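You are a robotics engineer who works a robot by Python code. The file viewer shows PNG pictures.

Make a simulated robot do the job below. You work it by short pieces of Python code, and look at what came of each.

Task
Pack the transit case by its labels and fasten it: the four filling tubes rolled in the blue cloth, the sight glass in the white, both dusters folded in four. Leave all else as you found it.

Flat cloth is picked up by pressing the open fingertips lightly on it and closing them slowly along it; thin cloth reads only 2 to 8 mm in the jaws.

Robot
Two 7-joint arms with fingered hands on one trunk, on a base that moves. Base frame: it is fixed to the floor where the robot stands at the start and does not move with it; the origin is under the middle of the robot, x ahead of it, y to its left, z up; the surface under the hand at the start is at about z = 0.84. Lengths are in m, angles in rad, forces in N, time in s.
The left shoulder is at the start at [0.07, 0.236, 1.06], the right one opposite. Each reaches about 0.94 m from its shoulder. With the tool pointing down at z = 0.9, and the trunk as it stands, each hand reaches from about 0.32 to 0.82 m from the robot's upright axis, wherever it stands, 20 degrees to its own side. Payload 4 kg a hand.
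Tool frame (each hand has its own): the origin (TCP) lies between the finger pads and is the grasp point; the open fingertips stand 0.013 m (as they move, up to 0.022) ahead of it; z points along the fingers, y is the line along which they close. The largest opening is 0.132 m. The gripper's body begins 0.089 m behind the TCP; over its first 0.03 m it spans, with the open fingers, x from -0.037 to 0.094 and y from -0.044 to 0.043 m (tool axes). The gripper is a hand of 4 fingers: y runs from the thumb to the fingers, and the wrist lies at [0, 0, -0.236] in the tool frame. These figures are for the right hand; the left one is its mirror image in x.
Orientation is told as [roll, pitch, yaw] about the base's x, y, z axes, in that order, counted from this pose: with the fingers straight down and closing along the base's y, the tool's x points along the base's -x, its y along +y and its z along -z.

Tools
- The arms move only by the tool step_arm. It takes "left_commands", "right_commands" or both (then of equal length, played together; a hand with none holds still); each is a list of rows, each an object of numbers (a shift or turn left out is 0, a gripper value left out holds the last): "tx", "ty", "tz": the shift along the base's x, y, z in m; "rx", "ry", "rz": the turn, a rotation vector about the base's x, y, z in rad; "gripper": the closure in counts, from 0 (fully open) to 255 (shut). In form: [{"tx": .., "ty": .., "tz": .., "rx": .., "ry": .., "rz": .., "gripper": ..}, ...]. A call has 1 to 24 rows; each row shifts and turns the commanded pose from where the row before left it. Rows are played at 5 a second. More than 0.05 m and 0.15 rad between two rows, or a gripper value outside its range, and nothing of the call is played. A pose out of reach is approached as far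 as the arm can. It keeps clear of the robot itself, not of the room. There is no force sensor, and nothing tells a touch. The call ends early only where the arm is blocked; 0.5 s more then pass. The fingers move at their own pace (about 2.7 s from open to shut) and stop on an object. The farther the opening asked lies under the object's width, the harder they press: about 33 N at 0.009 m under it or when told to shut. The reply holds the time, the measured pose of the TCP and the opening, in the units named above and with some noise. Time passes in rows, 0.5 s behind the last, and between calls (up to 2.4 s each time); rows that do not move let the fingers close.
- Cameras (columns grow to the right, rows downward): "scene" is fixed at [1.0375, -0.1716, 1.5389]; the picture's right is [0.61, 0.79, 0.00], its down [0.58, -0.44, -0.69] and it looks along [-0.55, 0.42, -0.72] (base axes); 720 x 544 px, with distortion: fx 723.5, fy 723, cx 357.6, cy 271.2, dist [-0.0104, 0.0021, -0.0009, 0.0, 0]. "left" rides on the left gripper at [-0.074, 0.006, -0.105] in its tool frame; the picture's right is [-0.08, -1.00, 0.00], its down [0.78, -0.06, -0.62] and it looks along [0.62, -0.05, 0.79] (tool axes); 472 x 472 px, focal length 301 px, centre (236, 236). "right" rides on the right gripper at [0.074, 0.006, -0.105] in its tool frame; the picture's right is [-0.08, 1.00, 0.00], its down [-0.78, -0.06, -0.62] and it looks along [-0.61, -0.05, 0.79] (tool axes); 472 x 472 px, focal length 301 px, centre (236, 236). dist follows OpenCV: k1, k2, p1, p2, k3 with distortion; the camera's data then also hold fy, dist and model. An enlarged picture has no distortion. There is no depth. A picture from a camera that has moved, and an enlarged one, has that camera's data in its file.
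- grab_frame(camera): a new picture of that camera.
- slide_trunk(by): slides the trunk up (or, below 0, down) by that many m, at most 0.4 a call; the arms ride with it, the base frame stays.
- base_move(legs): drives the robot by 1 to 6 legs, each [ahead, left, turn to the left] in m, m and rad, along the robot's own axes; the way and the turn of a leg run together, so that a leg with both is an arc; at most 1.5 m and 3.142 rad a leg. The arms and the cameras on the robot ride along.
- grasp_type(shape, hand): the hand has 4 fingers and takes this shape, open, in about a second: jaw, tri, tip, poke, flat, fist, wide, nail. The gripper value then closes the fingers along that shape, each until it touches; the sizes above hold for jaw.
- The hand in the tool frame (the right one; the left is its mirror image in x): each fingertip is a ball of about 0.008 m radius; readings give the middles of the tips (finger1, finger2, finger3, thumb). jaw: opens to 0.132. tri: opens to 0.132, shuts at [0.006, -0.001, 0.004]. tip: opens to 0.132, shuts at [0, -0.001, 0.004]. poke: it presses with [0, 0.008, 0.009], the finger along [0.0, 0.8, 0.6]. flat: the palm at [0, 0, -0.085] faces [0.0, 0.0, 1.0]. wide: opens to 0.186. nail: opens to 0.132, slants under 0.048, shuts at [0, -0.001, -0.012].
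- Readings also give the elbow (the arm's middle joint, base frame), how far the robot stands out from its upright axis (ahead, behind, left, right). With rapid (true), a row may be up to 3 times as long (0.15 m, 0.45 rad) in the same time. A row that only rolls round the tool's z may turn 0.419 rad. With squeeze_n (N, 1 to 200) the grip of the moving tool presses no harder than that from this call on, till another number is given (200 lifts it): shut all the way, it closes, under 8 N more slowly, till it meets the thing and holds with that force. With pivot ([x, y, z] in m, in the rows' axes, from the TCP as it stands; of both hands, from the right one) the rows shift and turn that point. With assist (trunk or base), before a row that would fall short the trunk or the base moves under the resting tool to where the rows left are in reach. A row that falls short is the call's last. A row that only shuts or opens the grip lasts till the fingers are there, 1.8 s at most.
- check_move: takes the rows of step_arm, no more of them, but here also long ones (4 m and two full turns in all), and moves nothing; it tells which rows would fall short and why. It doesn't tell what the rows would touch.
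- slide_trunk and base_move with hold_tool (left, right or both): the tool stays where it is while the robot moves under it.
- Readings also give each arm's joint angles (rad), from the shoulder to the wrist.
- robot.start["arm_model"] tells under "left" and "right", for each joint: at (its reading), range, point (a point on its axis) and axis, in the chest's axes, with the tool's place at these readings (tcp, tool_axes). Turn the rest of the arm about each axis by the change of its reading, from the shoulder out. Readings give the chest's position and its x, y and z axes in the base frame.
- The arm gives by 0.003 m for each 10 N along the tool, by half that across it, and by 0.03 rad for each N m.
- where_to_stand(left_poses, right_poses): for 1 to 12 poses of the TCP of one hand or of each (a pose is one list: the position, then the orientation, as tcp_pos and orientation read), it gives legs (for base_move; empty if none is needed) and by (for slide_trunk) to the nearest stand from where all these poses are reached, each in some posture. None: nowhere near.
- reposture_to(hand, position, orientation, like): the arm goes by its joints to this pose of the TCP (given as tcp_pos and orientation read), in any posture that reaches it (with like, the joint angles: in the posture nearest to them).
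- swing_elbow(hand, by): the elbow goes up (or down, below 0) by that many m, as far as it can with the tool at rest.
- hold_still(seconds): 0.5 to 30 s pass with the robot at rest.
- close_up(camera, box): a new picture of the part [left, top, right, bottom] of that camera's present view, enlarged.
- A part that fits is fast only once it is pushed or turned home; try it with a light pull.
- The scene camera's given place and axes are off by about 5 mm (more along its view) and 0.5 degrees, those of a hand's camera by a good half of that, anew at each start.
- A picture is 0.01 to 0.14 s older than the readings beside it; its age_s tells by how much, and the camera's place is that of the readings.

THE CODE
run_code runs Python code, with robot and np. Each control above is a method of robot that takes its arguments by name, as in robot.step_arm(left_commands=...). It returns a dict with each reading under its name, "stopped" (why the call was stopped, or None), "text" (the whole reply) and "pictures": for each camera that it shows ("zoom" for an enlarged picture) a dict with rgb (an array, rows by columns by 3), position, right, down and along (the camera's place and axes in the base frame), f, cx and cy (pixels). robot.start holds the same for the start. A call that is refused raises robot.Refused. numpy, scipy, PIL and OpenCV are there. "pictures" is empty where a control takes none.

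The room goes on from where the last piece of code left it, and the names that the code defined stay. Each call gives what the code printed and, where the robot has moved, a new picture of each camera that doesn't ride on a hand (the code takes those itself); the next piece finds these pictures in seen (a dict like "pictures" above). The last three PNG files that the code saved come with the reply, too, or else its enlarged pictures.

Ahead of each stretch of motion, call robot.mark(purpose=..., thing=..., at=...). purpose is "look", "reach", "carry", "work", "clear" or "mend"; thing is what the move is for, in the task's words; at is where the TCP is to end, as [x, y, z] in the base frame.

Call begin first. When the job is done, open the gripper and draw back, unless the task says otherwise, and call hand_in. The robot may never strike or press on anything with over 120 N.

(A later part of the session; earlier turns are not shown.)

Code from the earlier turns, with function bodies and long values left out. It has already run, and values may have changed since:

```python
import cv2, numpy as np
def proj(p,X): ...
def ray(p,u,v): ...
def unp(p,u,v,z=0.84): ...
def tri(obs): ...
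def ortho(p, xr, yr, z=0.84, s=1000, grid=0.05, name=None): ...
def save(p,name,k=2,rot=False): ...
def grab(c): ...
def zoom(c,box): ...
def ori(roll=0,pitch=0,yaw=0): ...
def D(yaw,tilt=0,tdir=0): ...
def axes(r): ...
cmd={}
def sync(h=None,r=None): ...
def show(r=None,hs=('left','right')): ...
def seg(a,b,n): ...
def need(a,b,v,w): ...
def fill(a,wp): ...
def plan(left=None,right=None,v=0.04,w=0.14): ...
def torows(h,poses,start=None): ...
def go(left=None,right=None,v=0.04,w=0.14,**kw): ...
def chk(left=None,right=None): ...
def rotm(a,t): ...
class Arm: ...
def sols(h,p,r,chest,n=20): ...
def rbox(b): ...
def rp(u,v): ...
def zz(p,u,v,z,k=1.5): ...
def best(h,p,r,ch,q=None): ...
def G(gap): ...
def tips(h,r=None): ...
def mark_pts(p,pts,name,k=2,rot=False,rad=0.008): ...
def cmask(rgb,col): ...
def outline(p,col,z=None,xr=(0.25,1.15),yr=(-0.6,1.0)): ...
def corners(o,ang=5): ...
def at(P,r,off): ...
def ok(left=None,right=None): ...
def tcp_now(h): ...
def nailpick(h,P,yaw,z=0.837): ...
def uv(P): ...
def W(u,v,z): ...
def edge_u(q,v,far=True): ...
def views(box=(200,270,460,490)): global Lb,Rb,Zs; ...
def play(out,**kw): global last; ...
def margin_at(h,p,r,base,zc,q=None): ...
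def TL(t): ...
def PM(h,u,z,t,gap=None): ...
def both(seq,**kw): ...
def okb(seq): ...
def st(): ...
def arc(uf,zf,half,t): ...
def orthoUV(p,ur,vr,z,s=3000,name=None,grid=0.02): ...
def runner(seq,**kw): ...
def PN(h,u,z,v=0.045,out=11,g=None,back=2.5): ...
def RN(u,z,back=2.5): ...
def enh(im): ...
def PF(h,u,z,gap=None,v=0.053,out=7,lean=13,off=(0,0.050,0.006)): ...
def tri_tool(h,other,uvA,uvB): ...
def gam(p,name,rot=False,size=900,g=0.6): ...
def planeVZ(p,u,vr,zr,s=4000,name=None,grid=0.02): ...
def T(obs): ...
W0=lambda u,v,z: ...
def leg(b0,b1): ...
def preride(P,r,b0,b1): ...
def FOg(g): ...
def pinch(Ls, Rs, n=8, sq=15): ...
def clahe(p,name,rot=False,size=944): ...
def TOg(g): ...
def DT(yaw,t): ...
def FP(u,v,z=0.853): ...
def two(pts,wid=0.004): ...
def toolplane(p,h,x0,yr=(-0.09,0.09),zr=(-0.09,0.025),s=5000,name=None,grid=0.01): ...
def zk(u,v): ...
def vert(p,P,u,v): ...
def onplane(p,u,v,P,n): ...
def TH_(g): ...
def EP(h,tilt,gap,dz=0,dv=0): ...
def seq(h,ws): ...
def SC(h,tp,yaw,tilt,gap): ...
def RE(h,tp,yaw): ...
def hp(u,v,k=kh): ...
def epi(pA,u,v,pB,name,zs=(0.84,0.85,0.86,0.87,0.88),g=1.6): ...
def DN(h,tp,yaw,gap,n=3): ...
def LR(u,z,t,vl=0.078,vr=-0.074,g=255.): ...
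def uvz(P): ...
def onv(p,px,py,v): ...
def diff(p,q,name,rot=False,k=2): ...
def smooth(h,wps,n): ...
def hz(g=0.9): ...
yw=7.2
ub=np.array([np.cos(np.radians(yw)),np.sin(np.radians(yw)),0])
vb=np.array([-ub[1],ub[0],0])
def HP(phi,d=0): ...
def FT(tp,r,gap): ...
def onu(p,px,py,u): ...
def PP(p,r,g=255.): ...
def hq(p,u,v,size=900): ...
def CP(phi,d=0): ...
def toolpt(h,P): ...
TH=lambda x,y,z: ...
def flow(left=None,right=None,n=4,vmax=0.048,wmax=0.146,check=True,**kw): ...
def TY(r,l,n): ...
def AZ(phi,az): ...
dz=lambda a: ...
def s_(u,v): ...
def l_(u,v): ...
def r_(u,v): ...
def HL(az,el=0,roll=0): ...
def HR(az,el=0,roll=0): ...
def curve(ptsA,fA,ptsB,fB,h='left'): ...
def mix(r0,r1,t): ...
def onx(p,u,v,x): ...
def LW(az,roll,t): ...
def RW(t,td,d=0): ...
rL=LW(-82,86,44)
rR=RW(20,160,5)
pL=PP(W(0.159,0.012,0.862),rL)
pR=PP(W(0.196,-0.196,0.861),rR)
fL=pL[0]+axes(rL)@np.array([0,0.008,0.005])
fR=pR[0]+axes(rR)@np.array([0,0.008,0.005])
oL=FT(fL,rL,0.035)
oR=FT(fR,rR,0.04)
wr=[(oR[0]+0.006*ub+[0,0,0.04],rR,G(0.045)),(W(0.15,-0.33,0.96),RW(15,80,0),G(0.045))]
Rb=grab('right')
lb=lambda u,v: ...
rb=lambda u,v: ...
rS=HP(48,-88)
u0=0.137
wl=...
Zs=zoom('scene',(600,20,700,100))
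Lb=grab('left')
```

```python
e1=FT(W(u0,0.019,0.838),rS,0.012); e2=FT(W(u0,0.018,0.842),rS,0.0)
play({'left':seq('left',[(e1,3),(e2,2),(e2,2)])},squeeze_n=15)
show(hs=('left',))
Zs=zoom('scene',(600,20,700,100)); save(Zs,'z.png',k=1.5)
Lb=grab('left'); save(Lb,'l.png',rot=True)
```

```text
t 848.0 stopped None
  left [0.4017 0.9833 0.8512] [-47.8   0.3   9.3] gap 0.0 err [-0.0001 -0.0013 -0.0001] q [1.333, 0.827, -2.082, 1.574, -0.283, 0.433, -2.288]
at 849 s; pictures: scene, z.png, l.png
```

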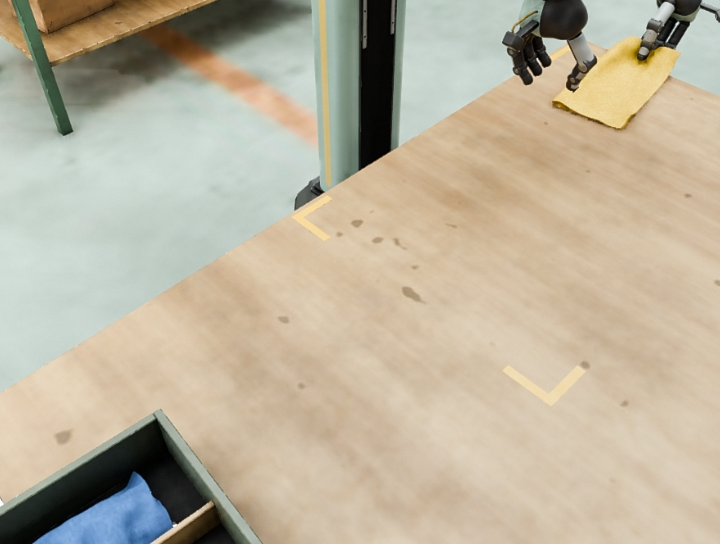

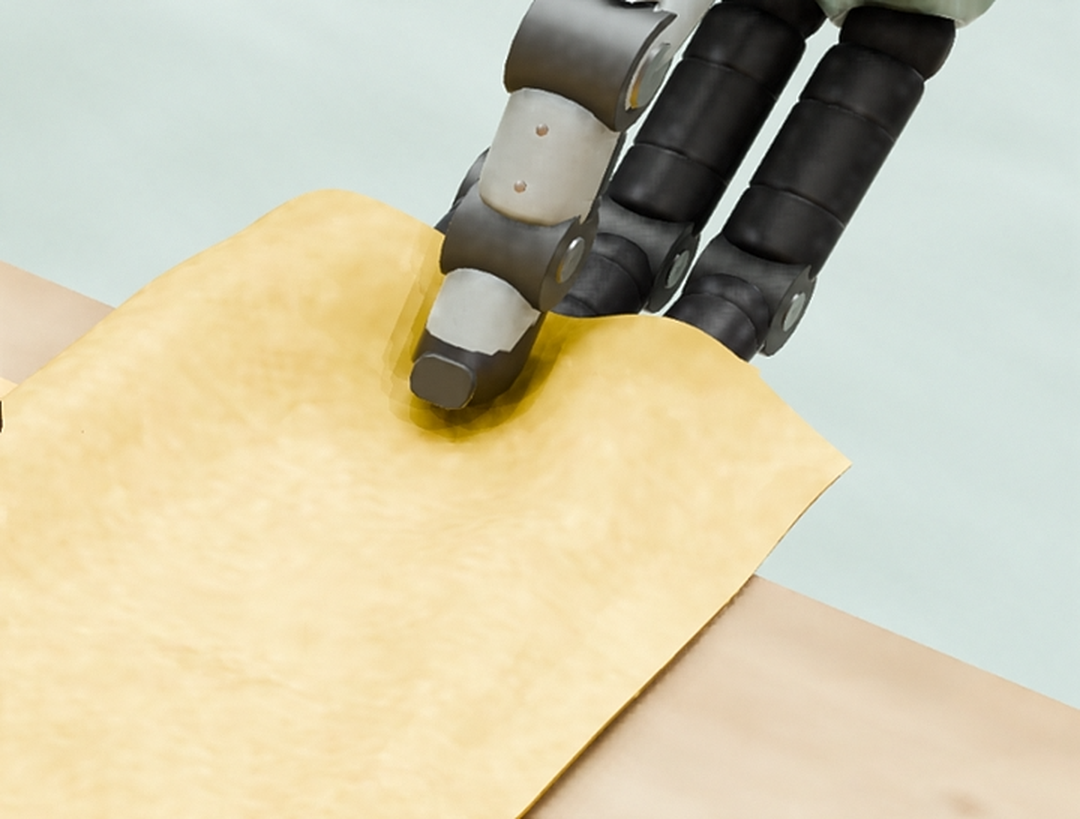

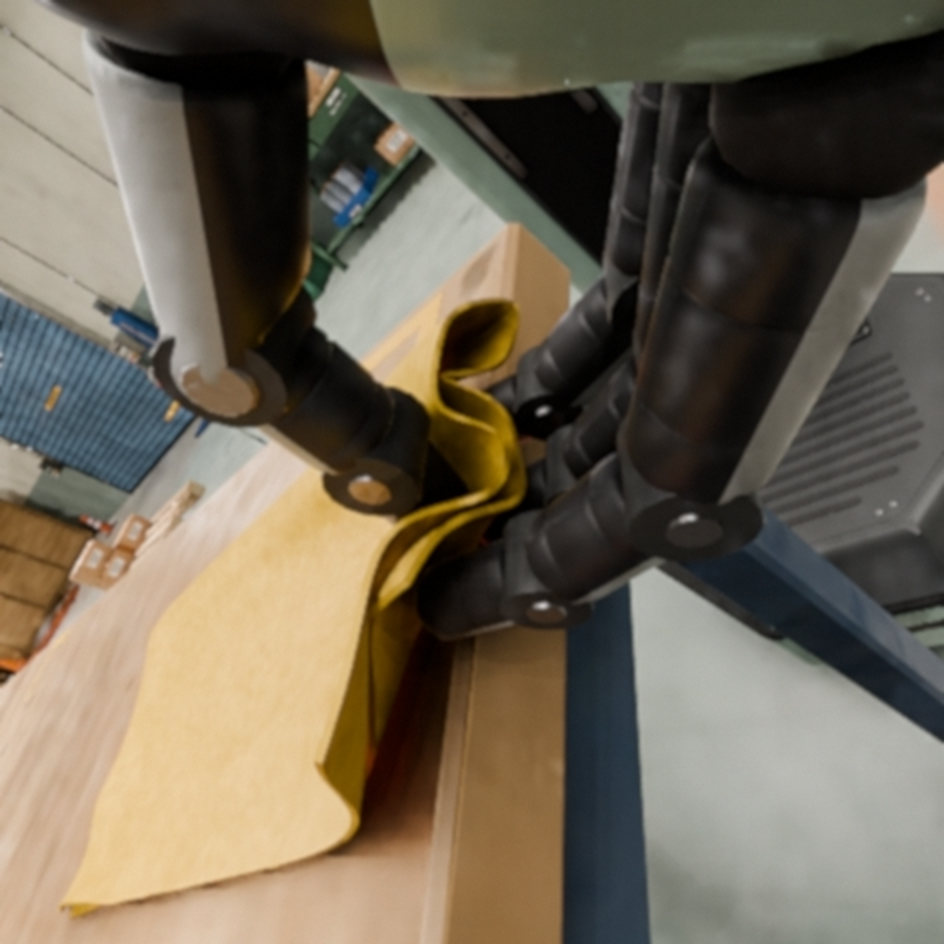

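```python
robot.mark(purpose='work',thing='yellow duster',at=[float(x) for x in W(0.158,-0.184,0.868)])
flow([PP(W(0.138,0.0,0.885),HP(38,-87)),PP(W(0.141,-0.036,0.92),HP(20,-86))],None,n=7)
last=robot.base_move(legs=[[0,-0.11,0]]); sync(); cmd['left'][2]=255.; cmd['right'][2]=G(0.045)
print(uv(np.r_[last['robot x, y, heading'][:2],0]),uvz(cmd['left'][0]))
wl=[PP(W(0.155,-0.168,0.895),HP(-5,-85)),PP(W(0.157,-0.182,0.872),HP(-20,-84))]
flow(wl,None,n=7)
show(hs=('left',))
Zs=zoom('scene',(520,20,700,160)); save(Zs,'z.png',k=1.5)
Rb=grab('right'); save(Rb,'r.png',rot=True); Lb=grab('left'); save(Lb,'l.png',rot=True)
```

```text
[-0.3748 -0.2119] [ 0.141  -0.1469  0.9238]
t 855.3 stopped None
  left [0.4458 0.7918 0.8759] [19.7  0.1 13.2] gap 0.0 err [-0.001   0.0028  0.0001] q [1.583, -0.227, -2.258, 1.087, -1.299, 0.274, -1.728]
at 855 s; pictures: scene, z.png, r.png, l.png
```

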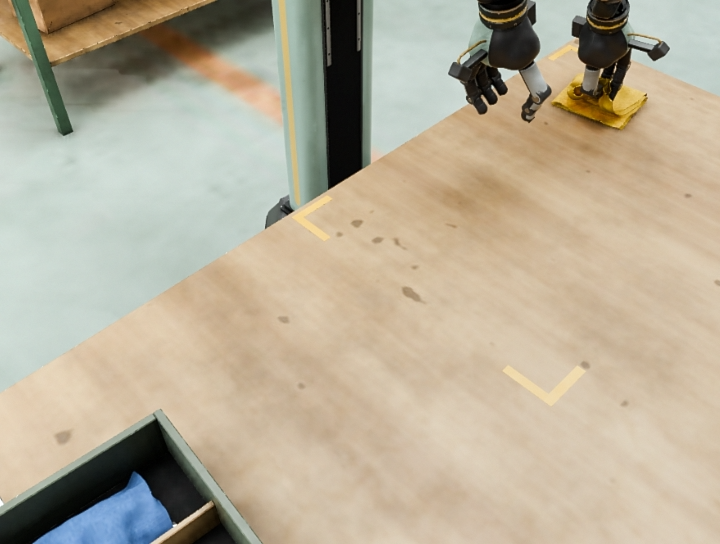

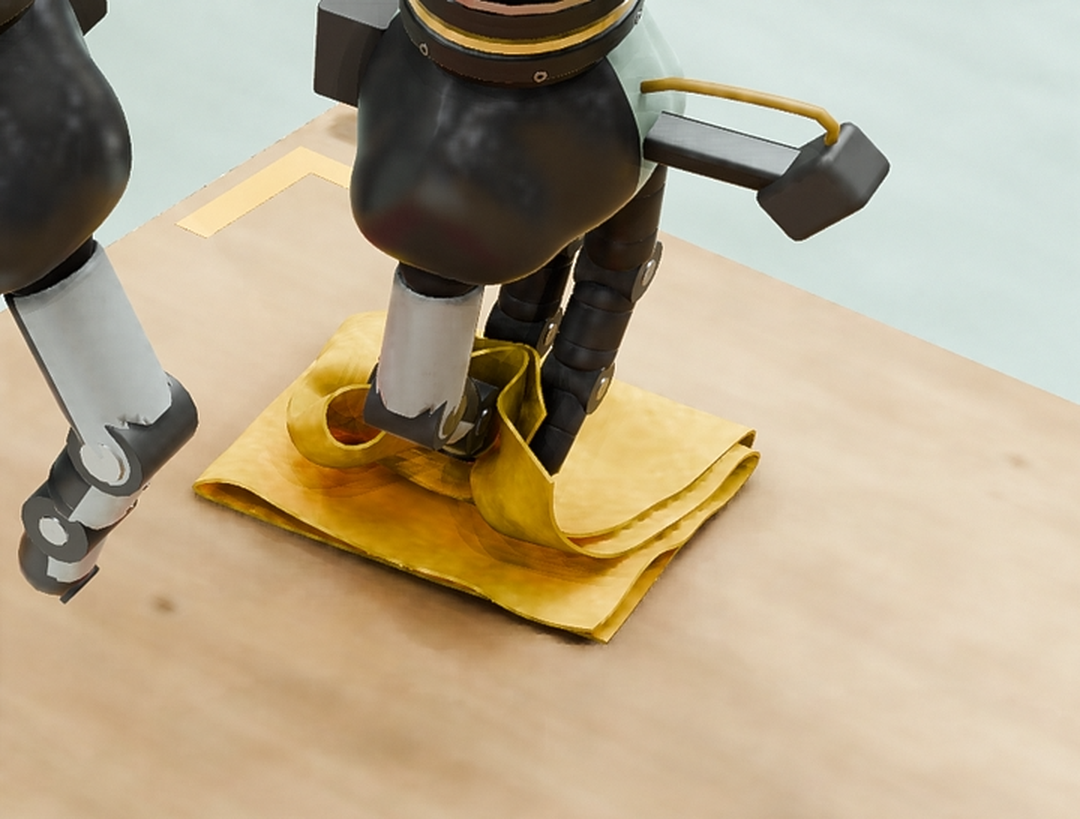

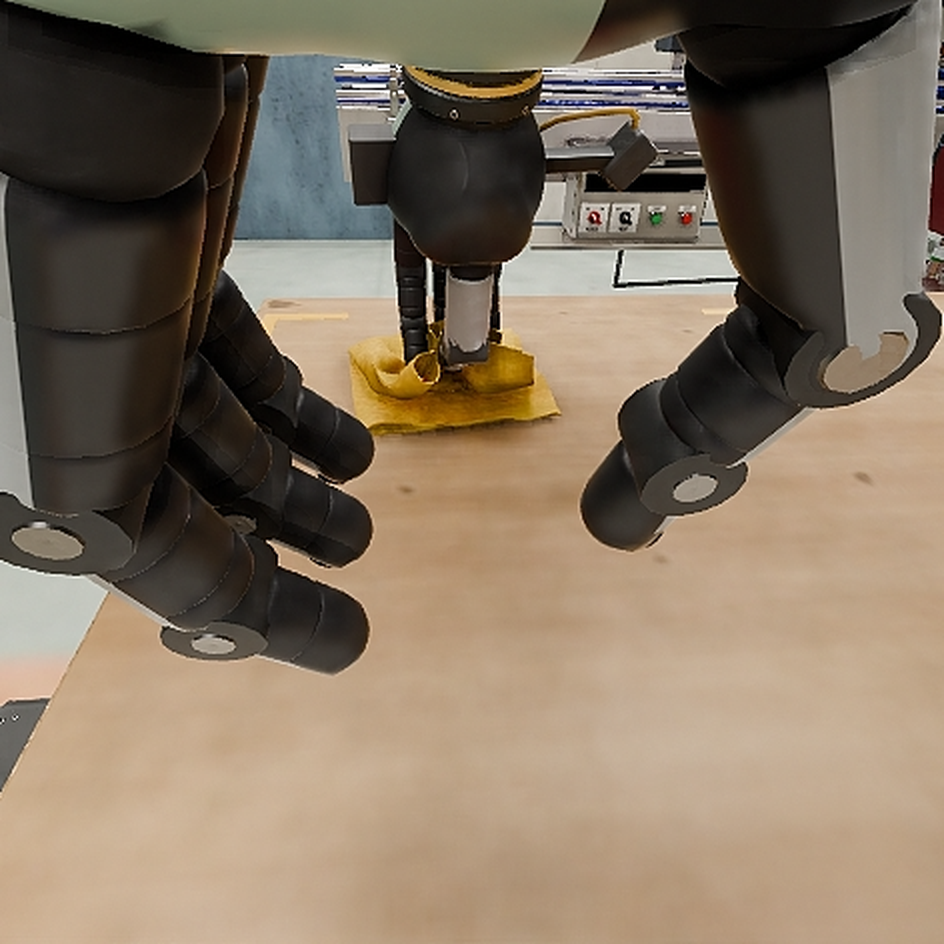

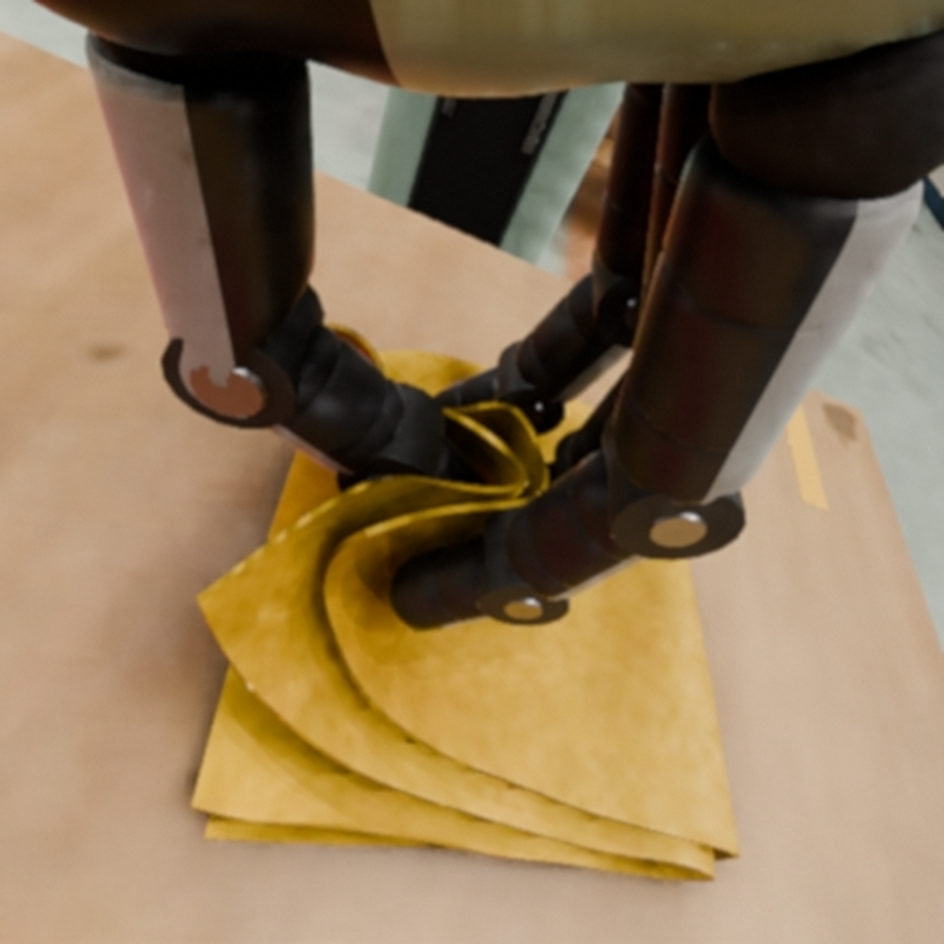

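```python
print('far right',uvz(unp(Lb,*rp(206,836),0.841)),uvz(unp(Lb,*rp(192,804),0.845)),uvz(zz(Zs,607,642,0.841)),uvz(zz(Zs,194,487,0.845)))
T([lb(738,856),s_(754,431)]);T([lb(714,879),s_(760,453)])
print('spine',uvz(unp(Lb,*rp(690,570),0.848)))
T([lb(198,597),s_(552,478)])
```

```text
far right [ 0.2227 -0.206   0.841 ] [ 0.219  -0.2102  0.845 ] [ 0.2254 -0.2111  0.841 ] [ 0.1021 -0.2351  0.845 ]
[0.4818 0.8798 0.8483] [ 0.2033 -0.0977] [0.0002 0.0002]
[0.4874 0.8765 0.8449] [ 0.2084 -0.1016] [0.0004 0.0004]
spine [ 0.1326 -0.1052  0.848 ]
[0.4926 0.7597 0.8856] [ 0.199  -0.2182] [0.0001 0.0001]
at 855 s; pictures: none, as the robot has not moved
```

```python
rE=HP(-20,-84)
pE=PP(W(0.156,-0.169,0.868),rE)
flow([pE],None,n=4)
fE=pE[0]+axes(rE)@np.array([0,0.008,0.005]); oE=FT(fE,rE,0.05)
robot.mark(purpose='clear',thing='yellow duster',at=[float(x) for x in W(0.15,-0.11,0.93)])
play({'left':seq('left',[(oE,6)])})
flow([(oE[0]+[0,0,0.035]-0.004*vb,rE,G(0.05)),SC('left',W(0.15,-0.142,0.92),yw+5,-4.5,0.046)],None,n=7)
show(hs=('left',))
Zs=zoom('scene',(520,20,700,160)); save(Zs,'z.png',k=1.5)
Rb=grab('right'); save(Rb,'r.png',rot=True); Lb=grab('left'); save(Lb,'l.png',rot=True)
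```

```text
t 860.0 stopped None
  left [0.4265 0.8638 0.922 ] [-4.7  0.2 12. ] gap 0.0466 err [-0.0011  0.0027  0.0009] q [1.712, 0.424, -2.093, 1.705, -1.016, 0.086, -1.789]
at 860 s; pictures: scene, z.png, r.png, l.png
```

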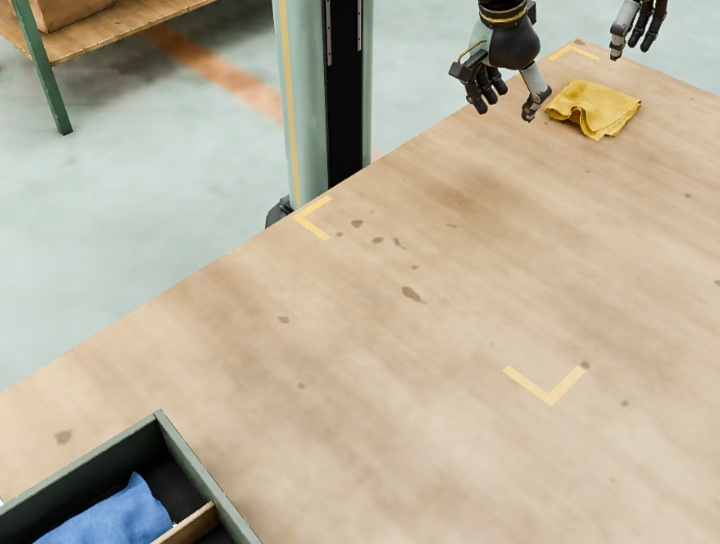

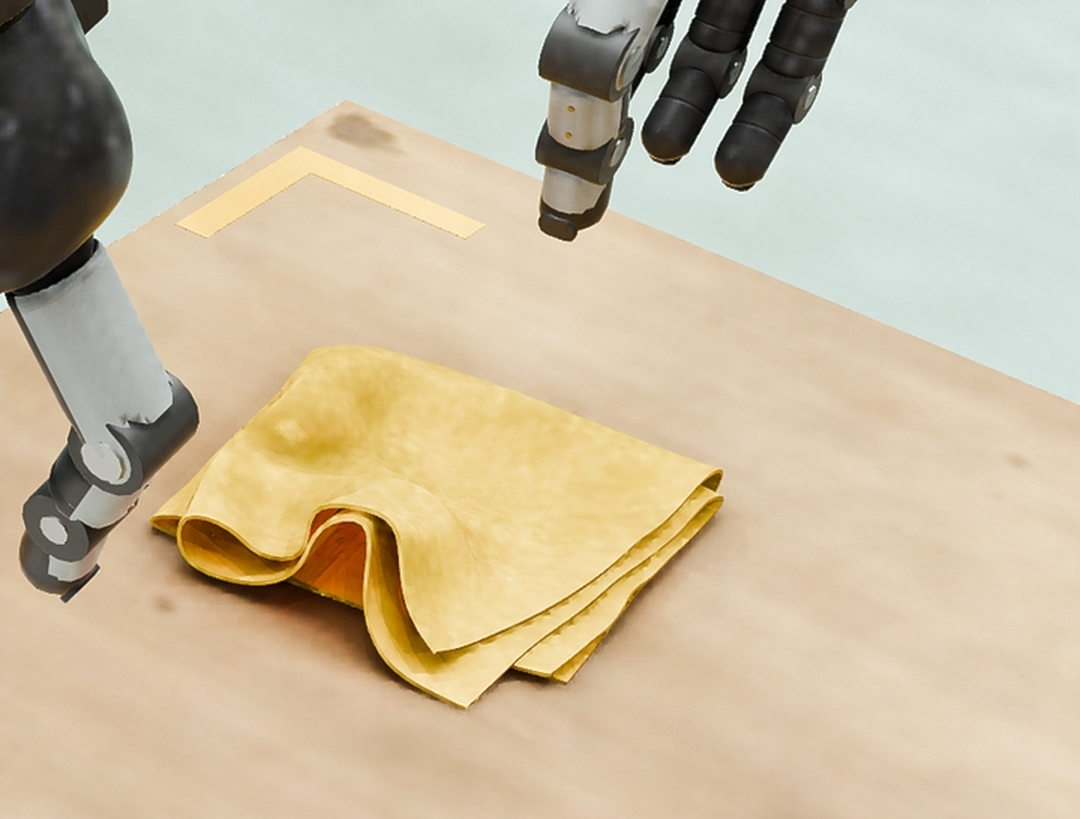

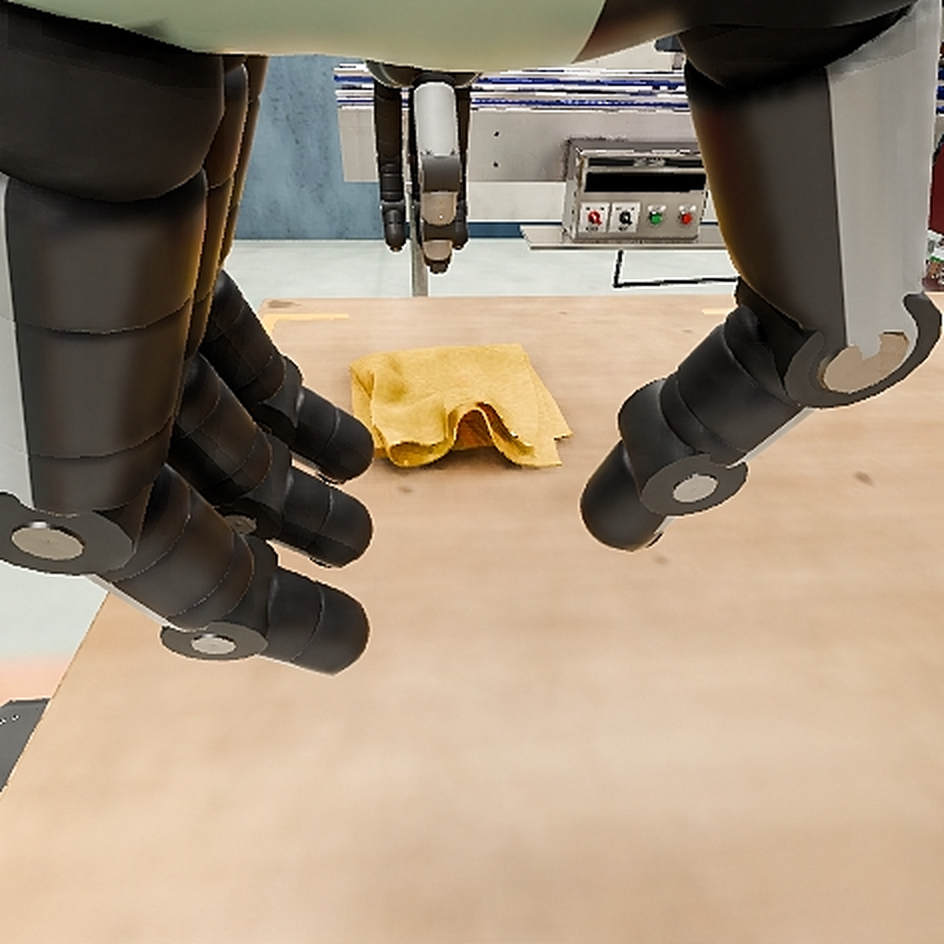

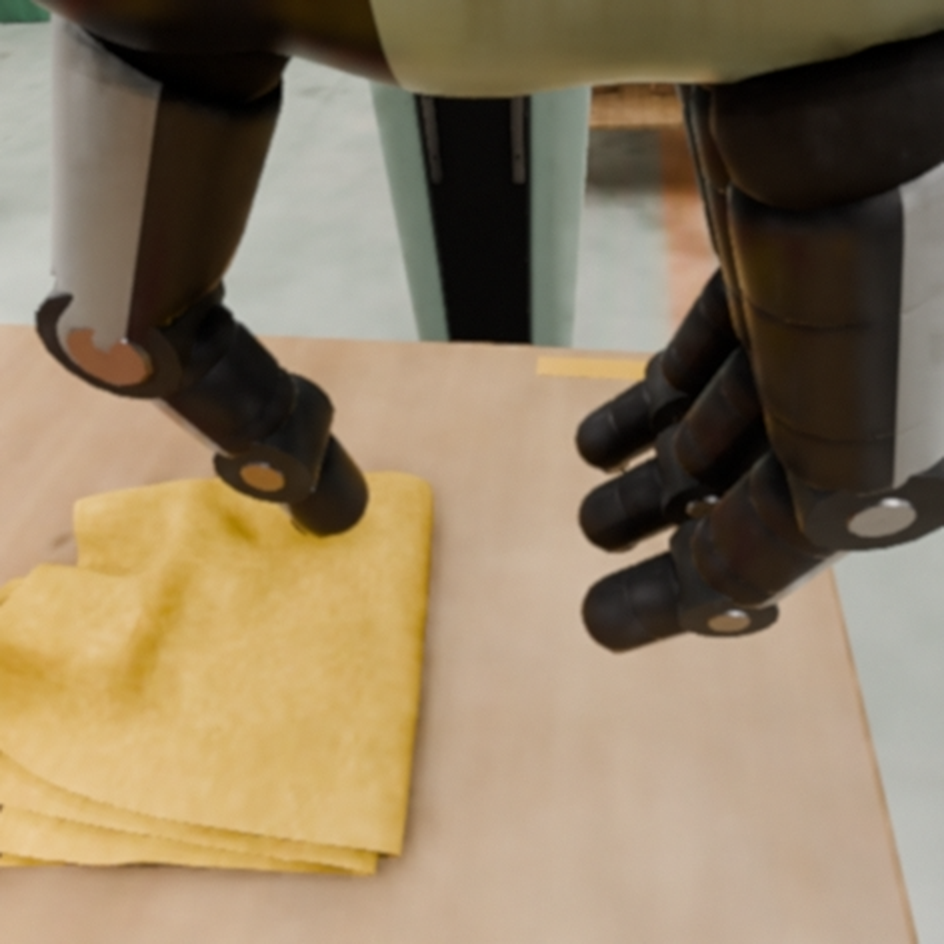

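```python
print('bottom far corner'); T([s_(567,684),rb(571,434)])
print('3rd layer far corner'); T([s_(467,709),rb(561,464)])
print('top far corner'); T([s_(436,652),rb(516,437)])
print('bottom near',uvz(zz(Zs,150,522,0.844)))
print('top near'); T([s_(180,535),rb(388,453)])
print('arch'); T([s_(350,507),rb(478,402)])
T([lb(400,854),s_(722,470)]);T([lb(374,873),s_(722,500)])
print('spine near',uvz(unp(Lb,*rp(428,480),0.85)),uvz(zz(Zs,312,351,0.85)))
a=orthoUV(Zs,(0.03,0.27),(-0.32,-0.05),0.846,s=3000,name='o1.png'); a=orthoUV(Lb,(0.03,0.27),(-0.32,-0.05),0.846,s=3000,name='o2.png')
```

```text
bottom far corner
[0.5235 0.7458 0.8403] [ 0.2279 -0.2358] [0.0002 0.0002]
3rd layer far corner
[0.515  0.7133 0.8411] [ 0.2153 -0.267 ] [0.0004 0.0004]
top far corner
[0.4899 0.7326 0.8413] [ 0.1928 -0.2447] [0.003 0.003]
bottom near [ 0.1029 -0.2577  0.844 ]
top near
[0.4185 0.7013 0.8514] [ 0.1181 -0.2669] [0.0002 0.0002]
arch
[0.4666 0.7073 0.883 ] [ 0.1666 -0.2669] [0.0004 0.0004]
[0.4883 0.8571 0.8473] [ 0.2069 -0.121 ] [0. 0.]
[0.4941 0.8512 0.8425] [ 0.2119 -0.1276] [0.0003 0.0003]
spine near [ 0.09  -0.138  0.85 ] [ 0.0885 -0.1562  0.85  ]
at 860 s; pictures: o1.png, o2.png
```

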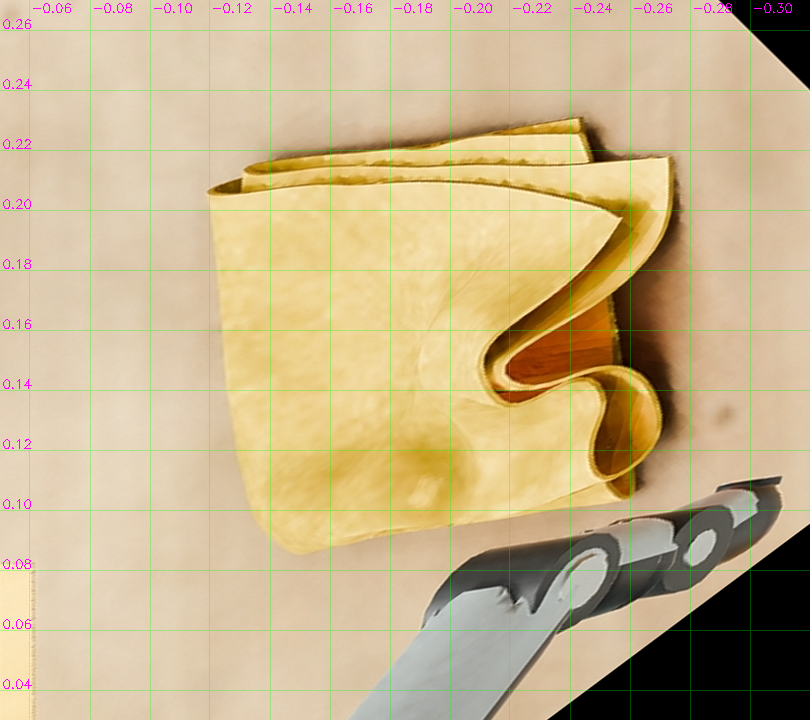

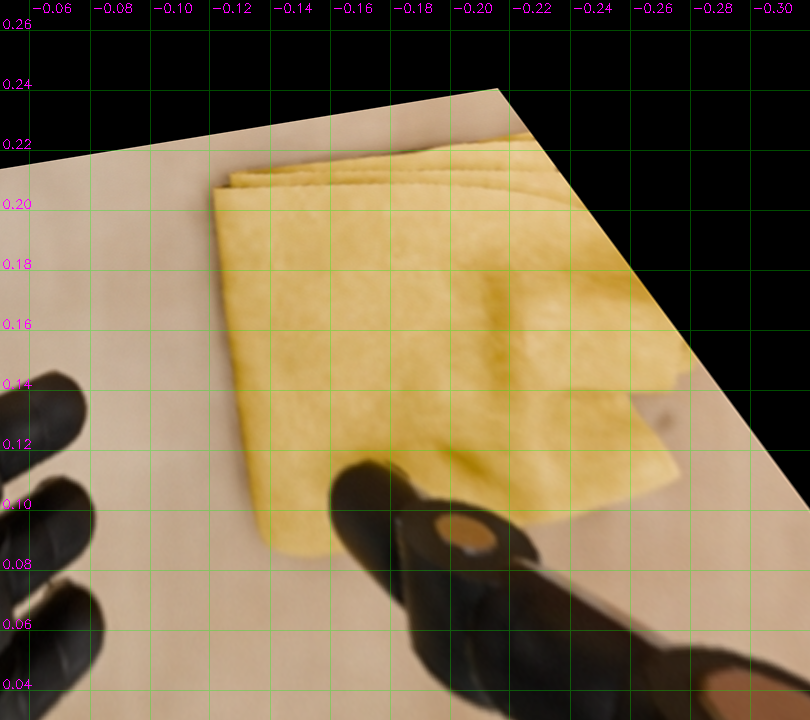

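```python
ys=yw+8
tp=W(0.153,-0.169,0.8555)
robot.mark(purpose='reach',thing='yellow duster',at=[float(x) for x in W(0.152,-0.158,0.856)])
flow([SC('left',tp+[0,0,0.02],ys,-4.5,0.05),SC('left',tp,ys,-4.5,0.05)],None,n=7)
print([uvz(t) for t in tips('left')])
play({'left':seq('left',[(SC('left',tp,ys,-6,0.016),6)])})
show(hs=('left',)); print([uvz(t) for t in tips('left')])
Zs=zoom('scene',(520,20,700,160)); save(Zs,'z.png',k=1.5)
Rb=grab('right'); save(Rb,'r.png',rot=True); Lb=grab('left'); save(Lb,'l.png',rot=True)
```

```text
[array([ 0.1655, -0.0966,  0.8493]), array([ 0.1423, -0.0984,  0.8497]), array([ 0.1198, -0.1028,  0.8492]), array([ 0.1516, -0.1647,  0.8561])]
t 863.6 stopped None
  left [0.4357 0.8224 0.8577] [-6.2  0.  15. ] gap 0.0194 err [-0.0005  0.0025  0.0003] q [1.576, 0.304, -2.117, 1.559, -0.916, 0.026, -1.747]
[array([ 0.1707, -0.1283,  0.8509]), array([ 0.1479, -0.1313,  0.8511]), array([ 0.1253, -0.1357,  0.8508]), array([ 0.1522, -0.1659,  0.8564])]
at 864 s; pictures: scene, z.png, r.png, l.png
```

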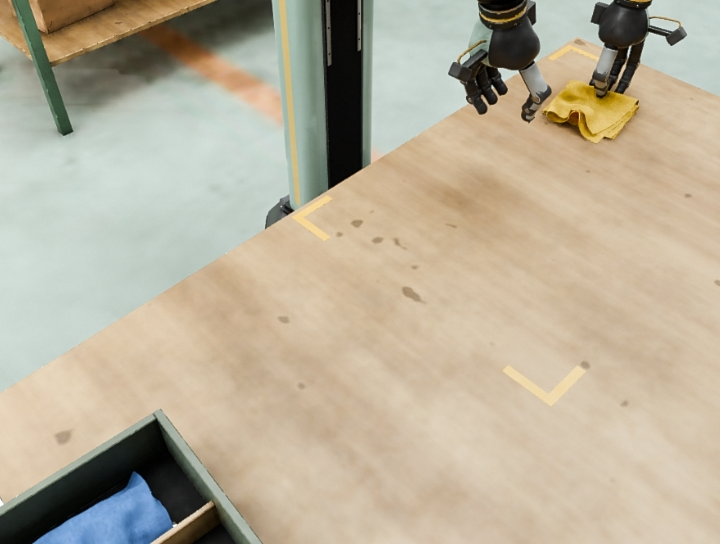

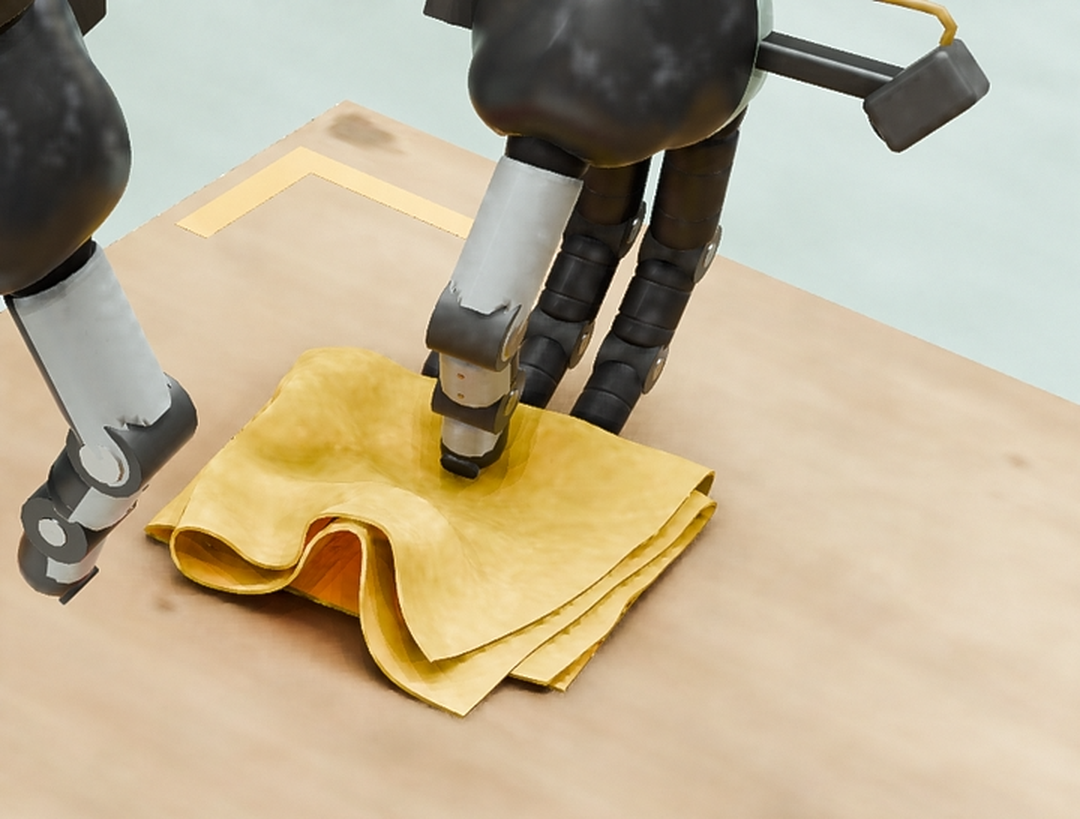

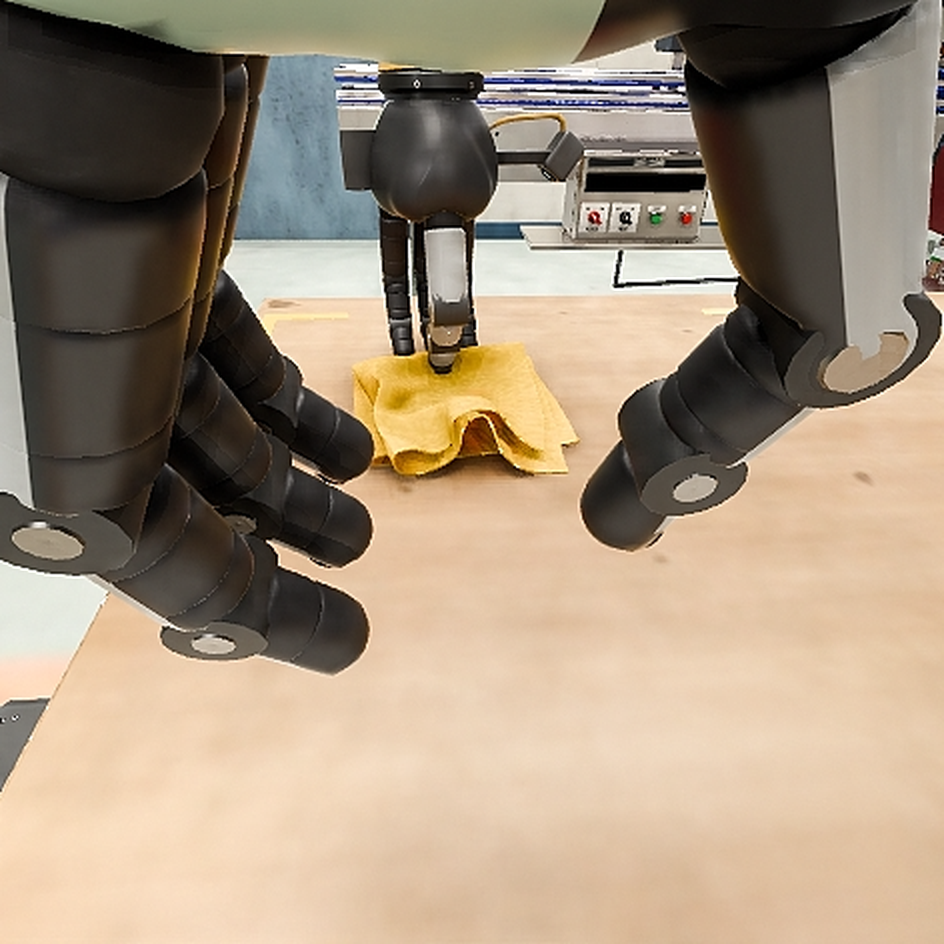

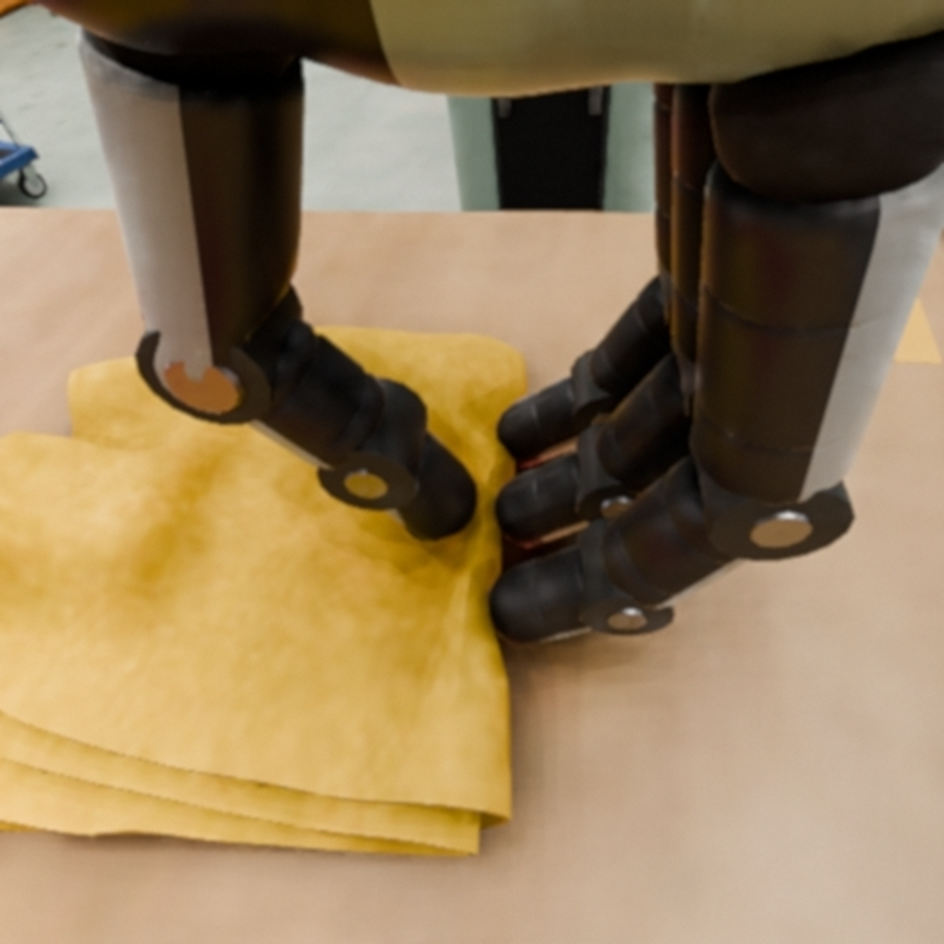

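```python
Lz=zoom('left',(150,120,290,260)); gam(Lz,'l.png',rot=True,size=944,g=0.6)
Z2=zoom('scene',(590,75,650,120)); gam(Z2,'z.png',size=1000,g=1.0)
Rz=zoom('right',(215,265,295,315)); gam(Rz,'r.png',rot=True,size=944,g=1.0)
```

```text
at 864 s; pictures: l.png, z.png, r.png
```

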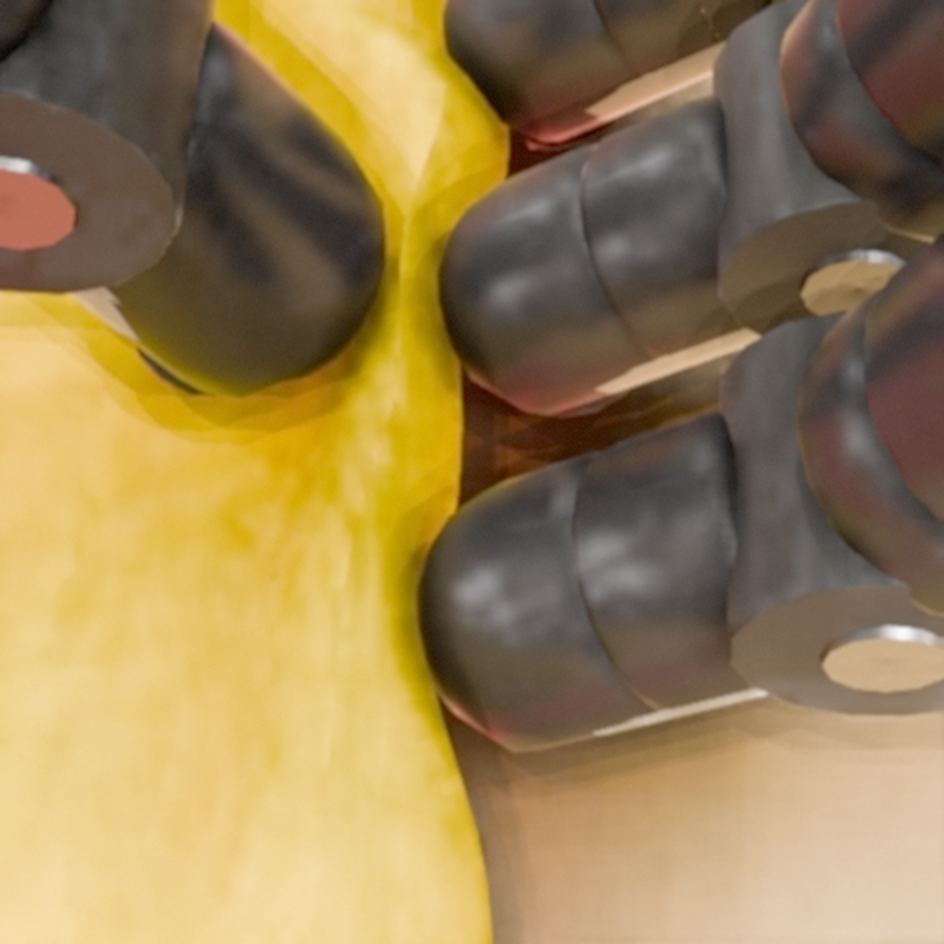

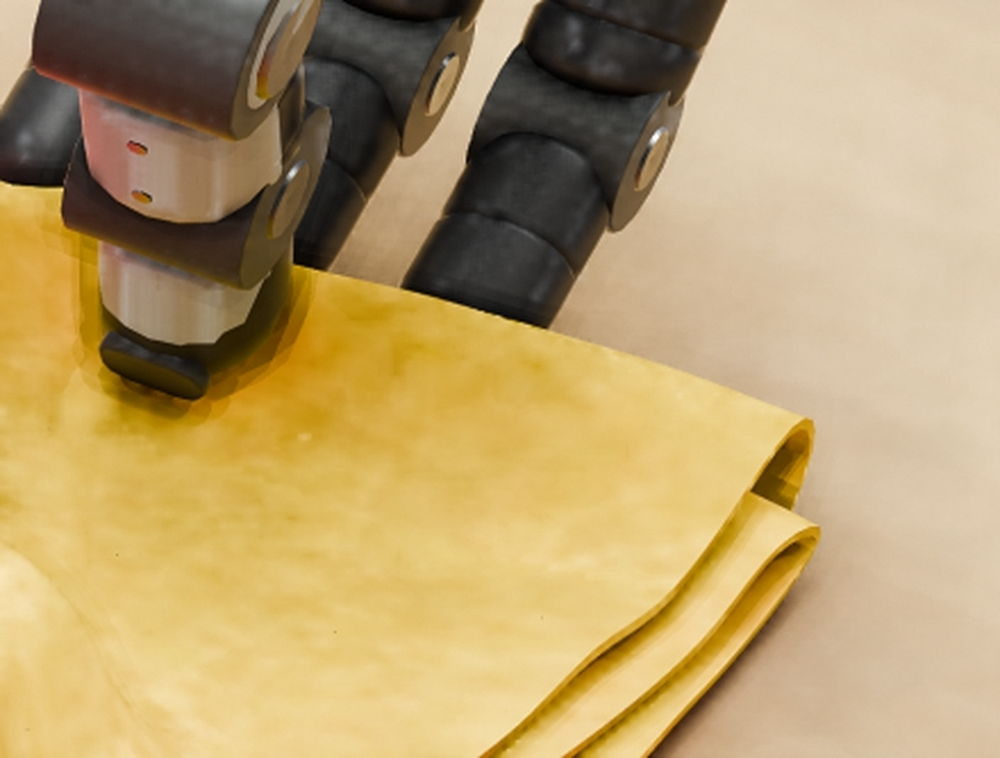

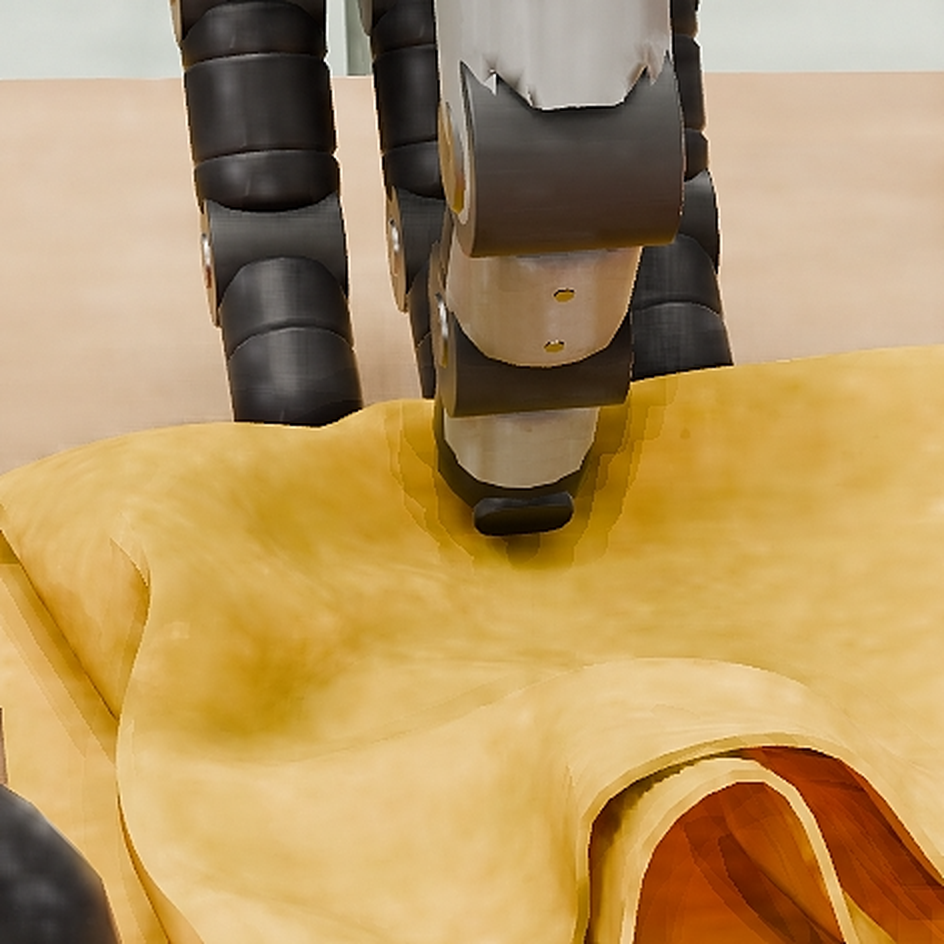

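```python
tp2=tp+[0,0,-0.002]
a=SC('left',tp2,ys,-5.5,0.013); e=SC('left',tp2,ys,-6,0.001); e=(e[0],e[1],254.)
play({'left':seq('left',[(a,2),(e,3),(e,2)])},squeeze_n=15)
show(hs=('left',)); print([uvz(t) for t in tips('left')])
Zs=zoom('scene',(520,20,700,160)); save(Zs,'z.png',k=1.5)
Lb=grab('left'); save(Lb,'l.png',rot=True)
```

```text
t 866.3 stopped None
  left [0.4391 0.8151 0.8555] [-6.2  0.1 15. ] gap 0.004 err [ 0.001   0.0024 -0.0006] q [1.567, 0.281, -2.114, 1.536, -0.92, 0.033, -1.744]
[array([ 0.1746, -0.1511,  0.8531]), array([ 0.152 , -0.1446,  0.8498]), array([ 0.1296, -0.156 ,  0.8526]), array([ 0.1532, -0.1619,  0.855 ])]
at 867 s; pictures: scene, z.png, l.png
```

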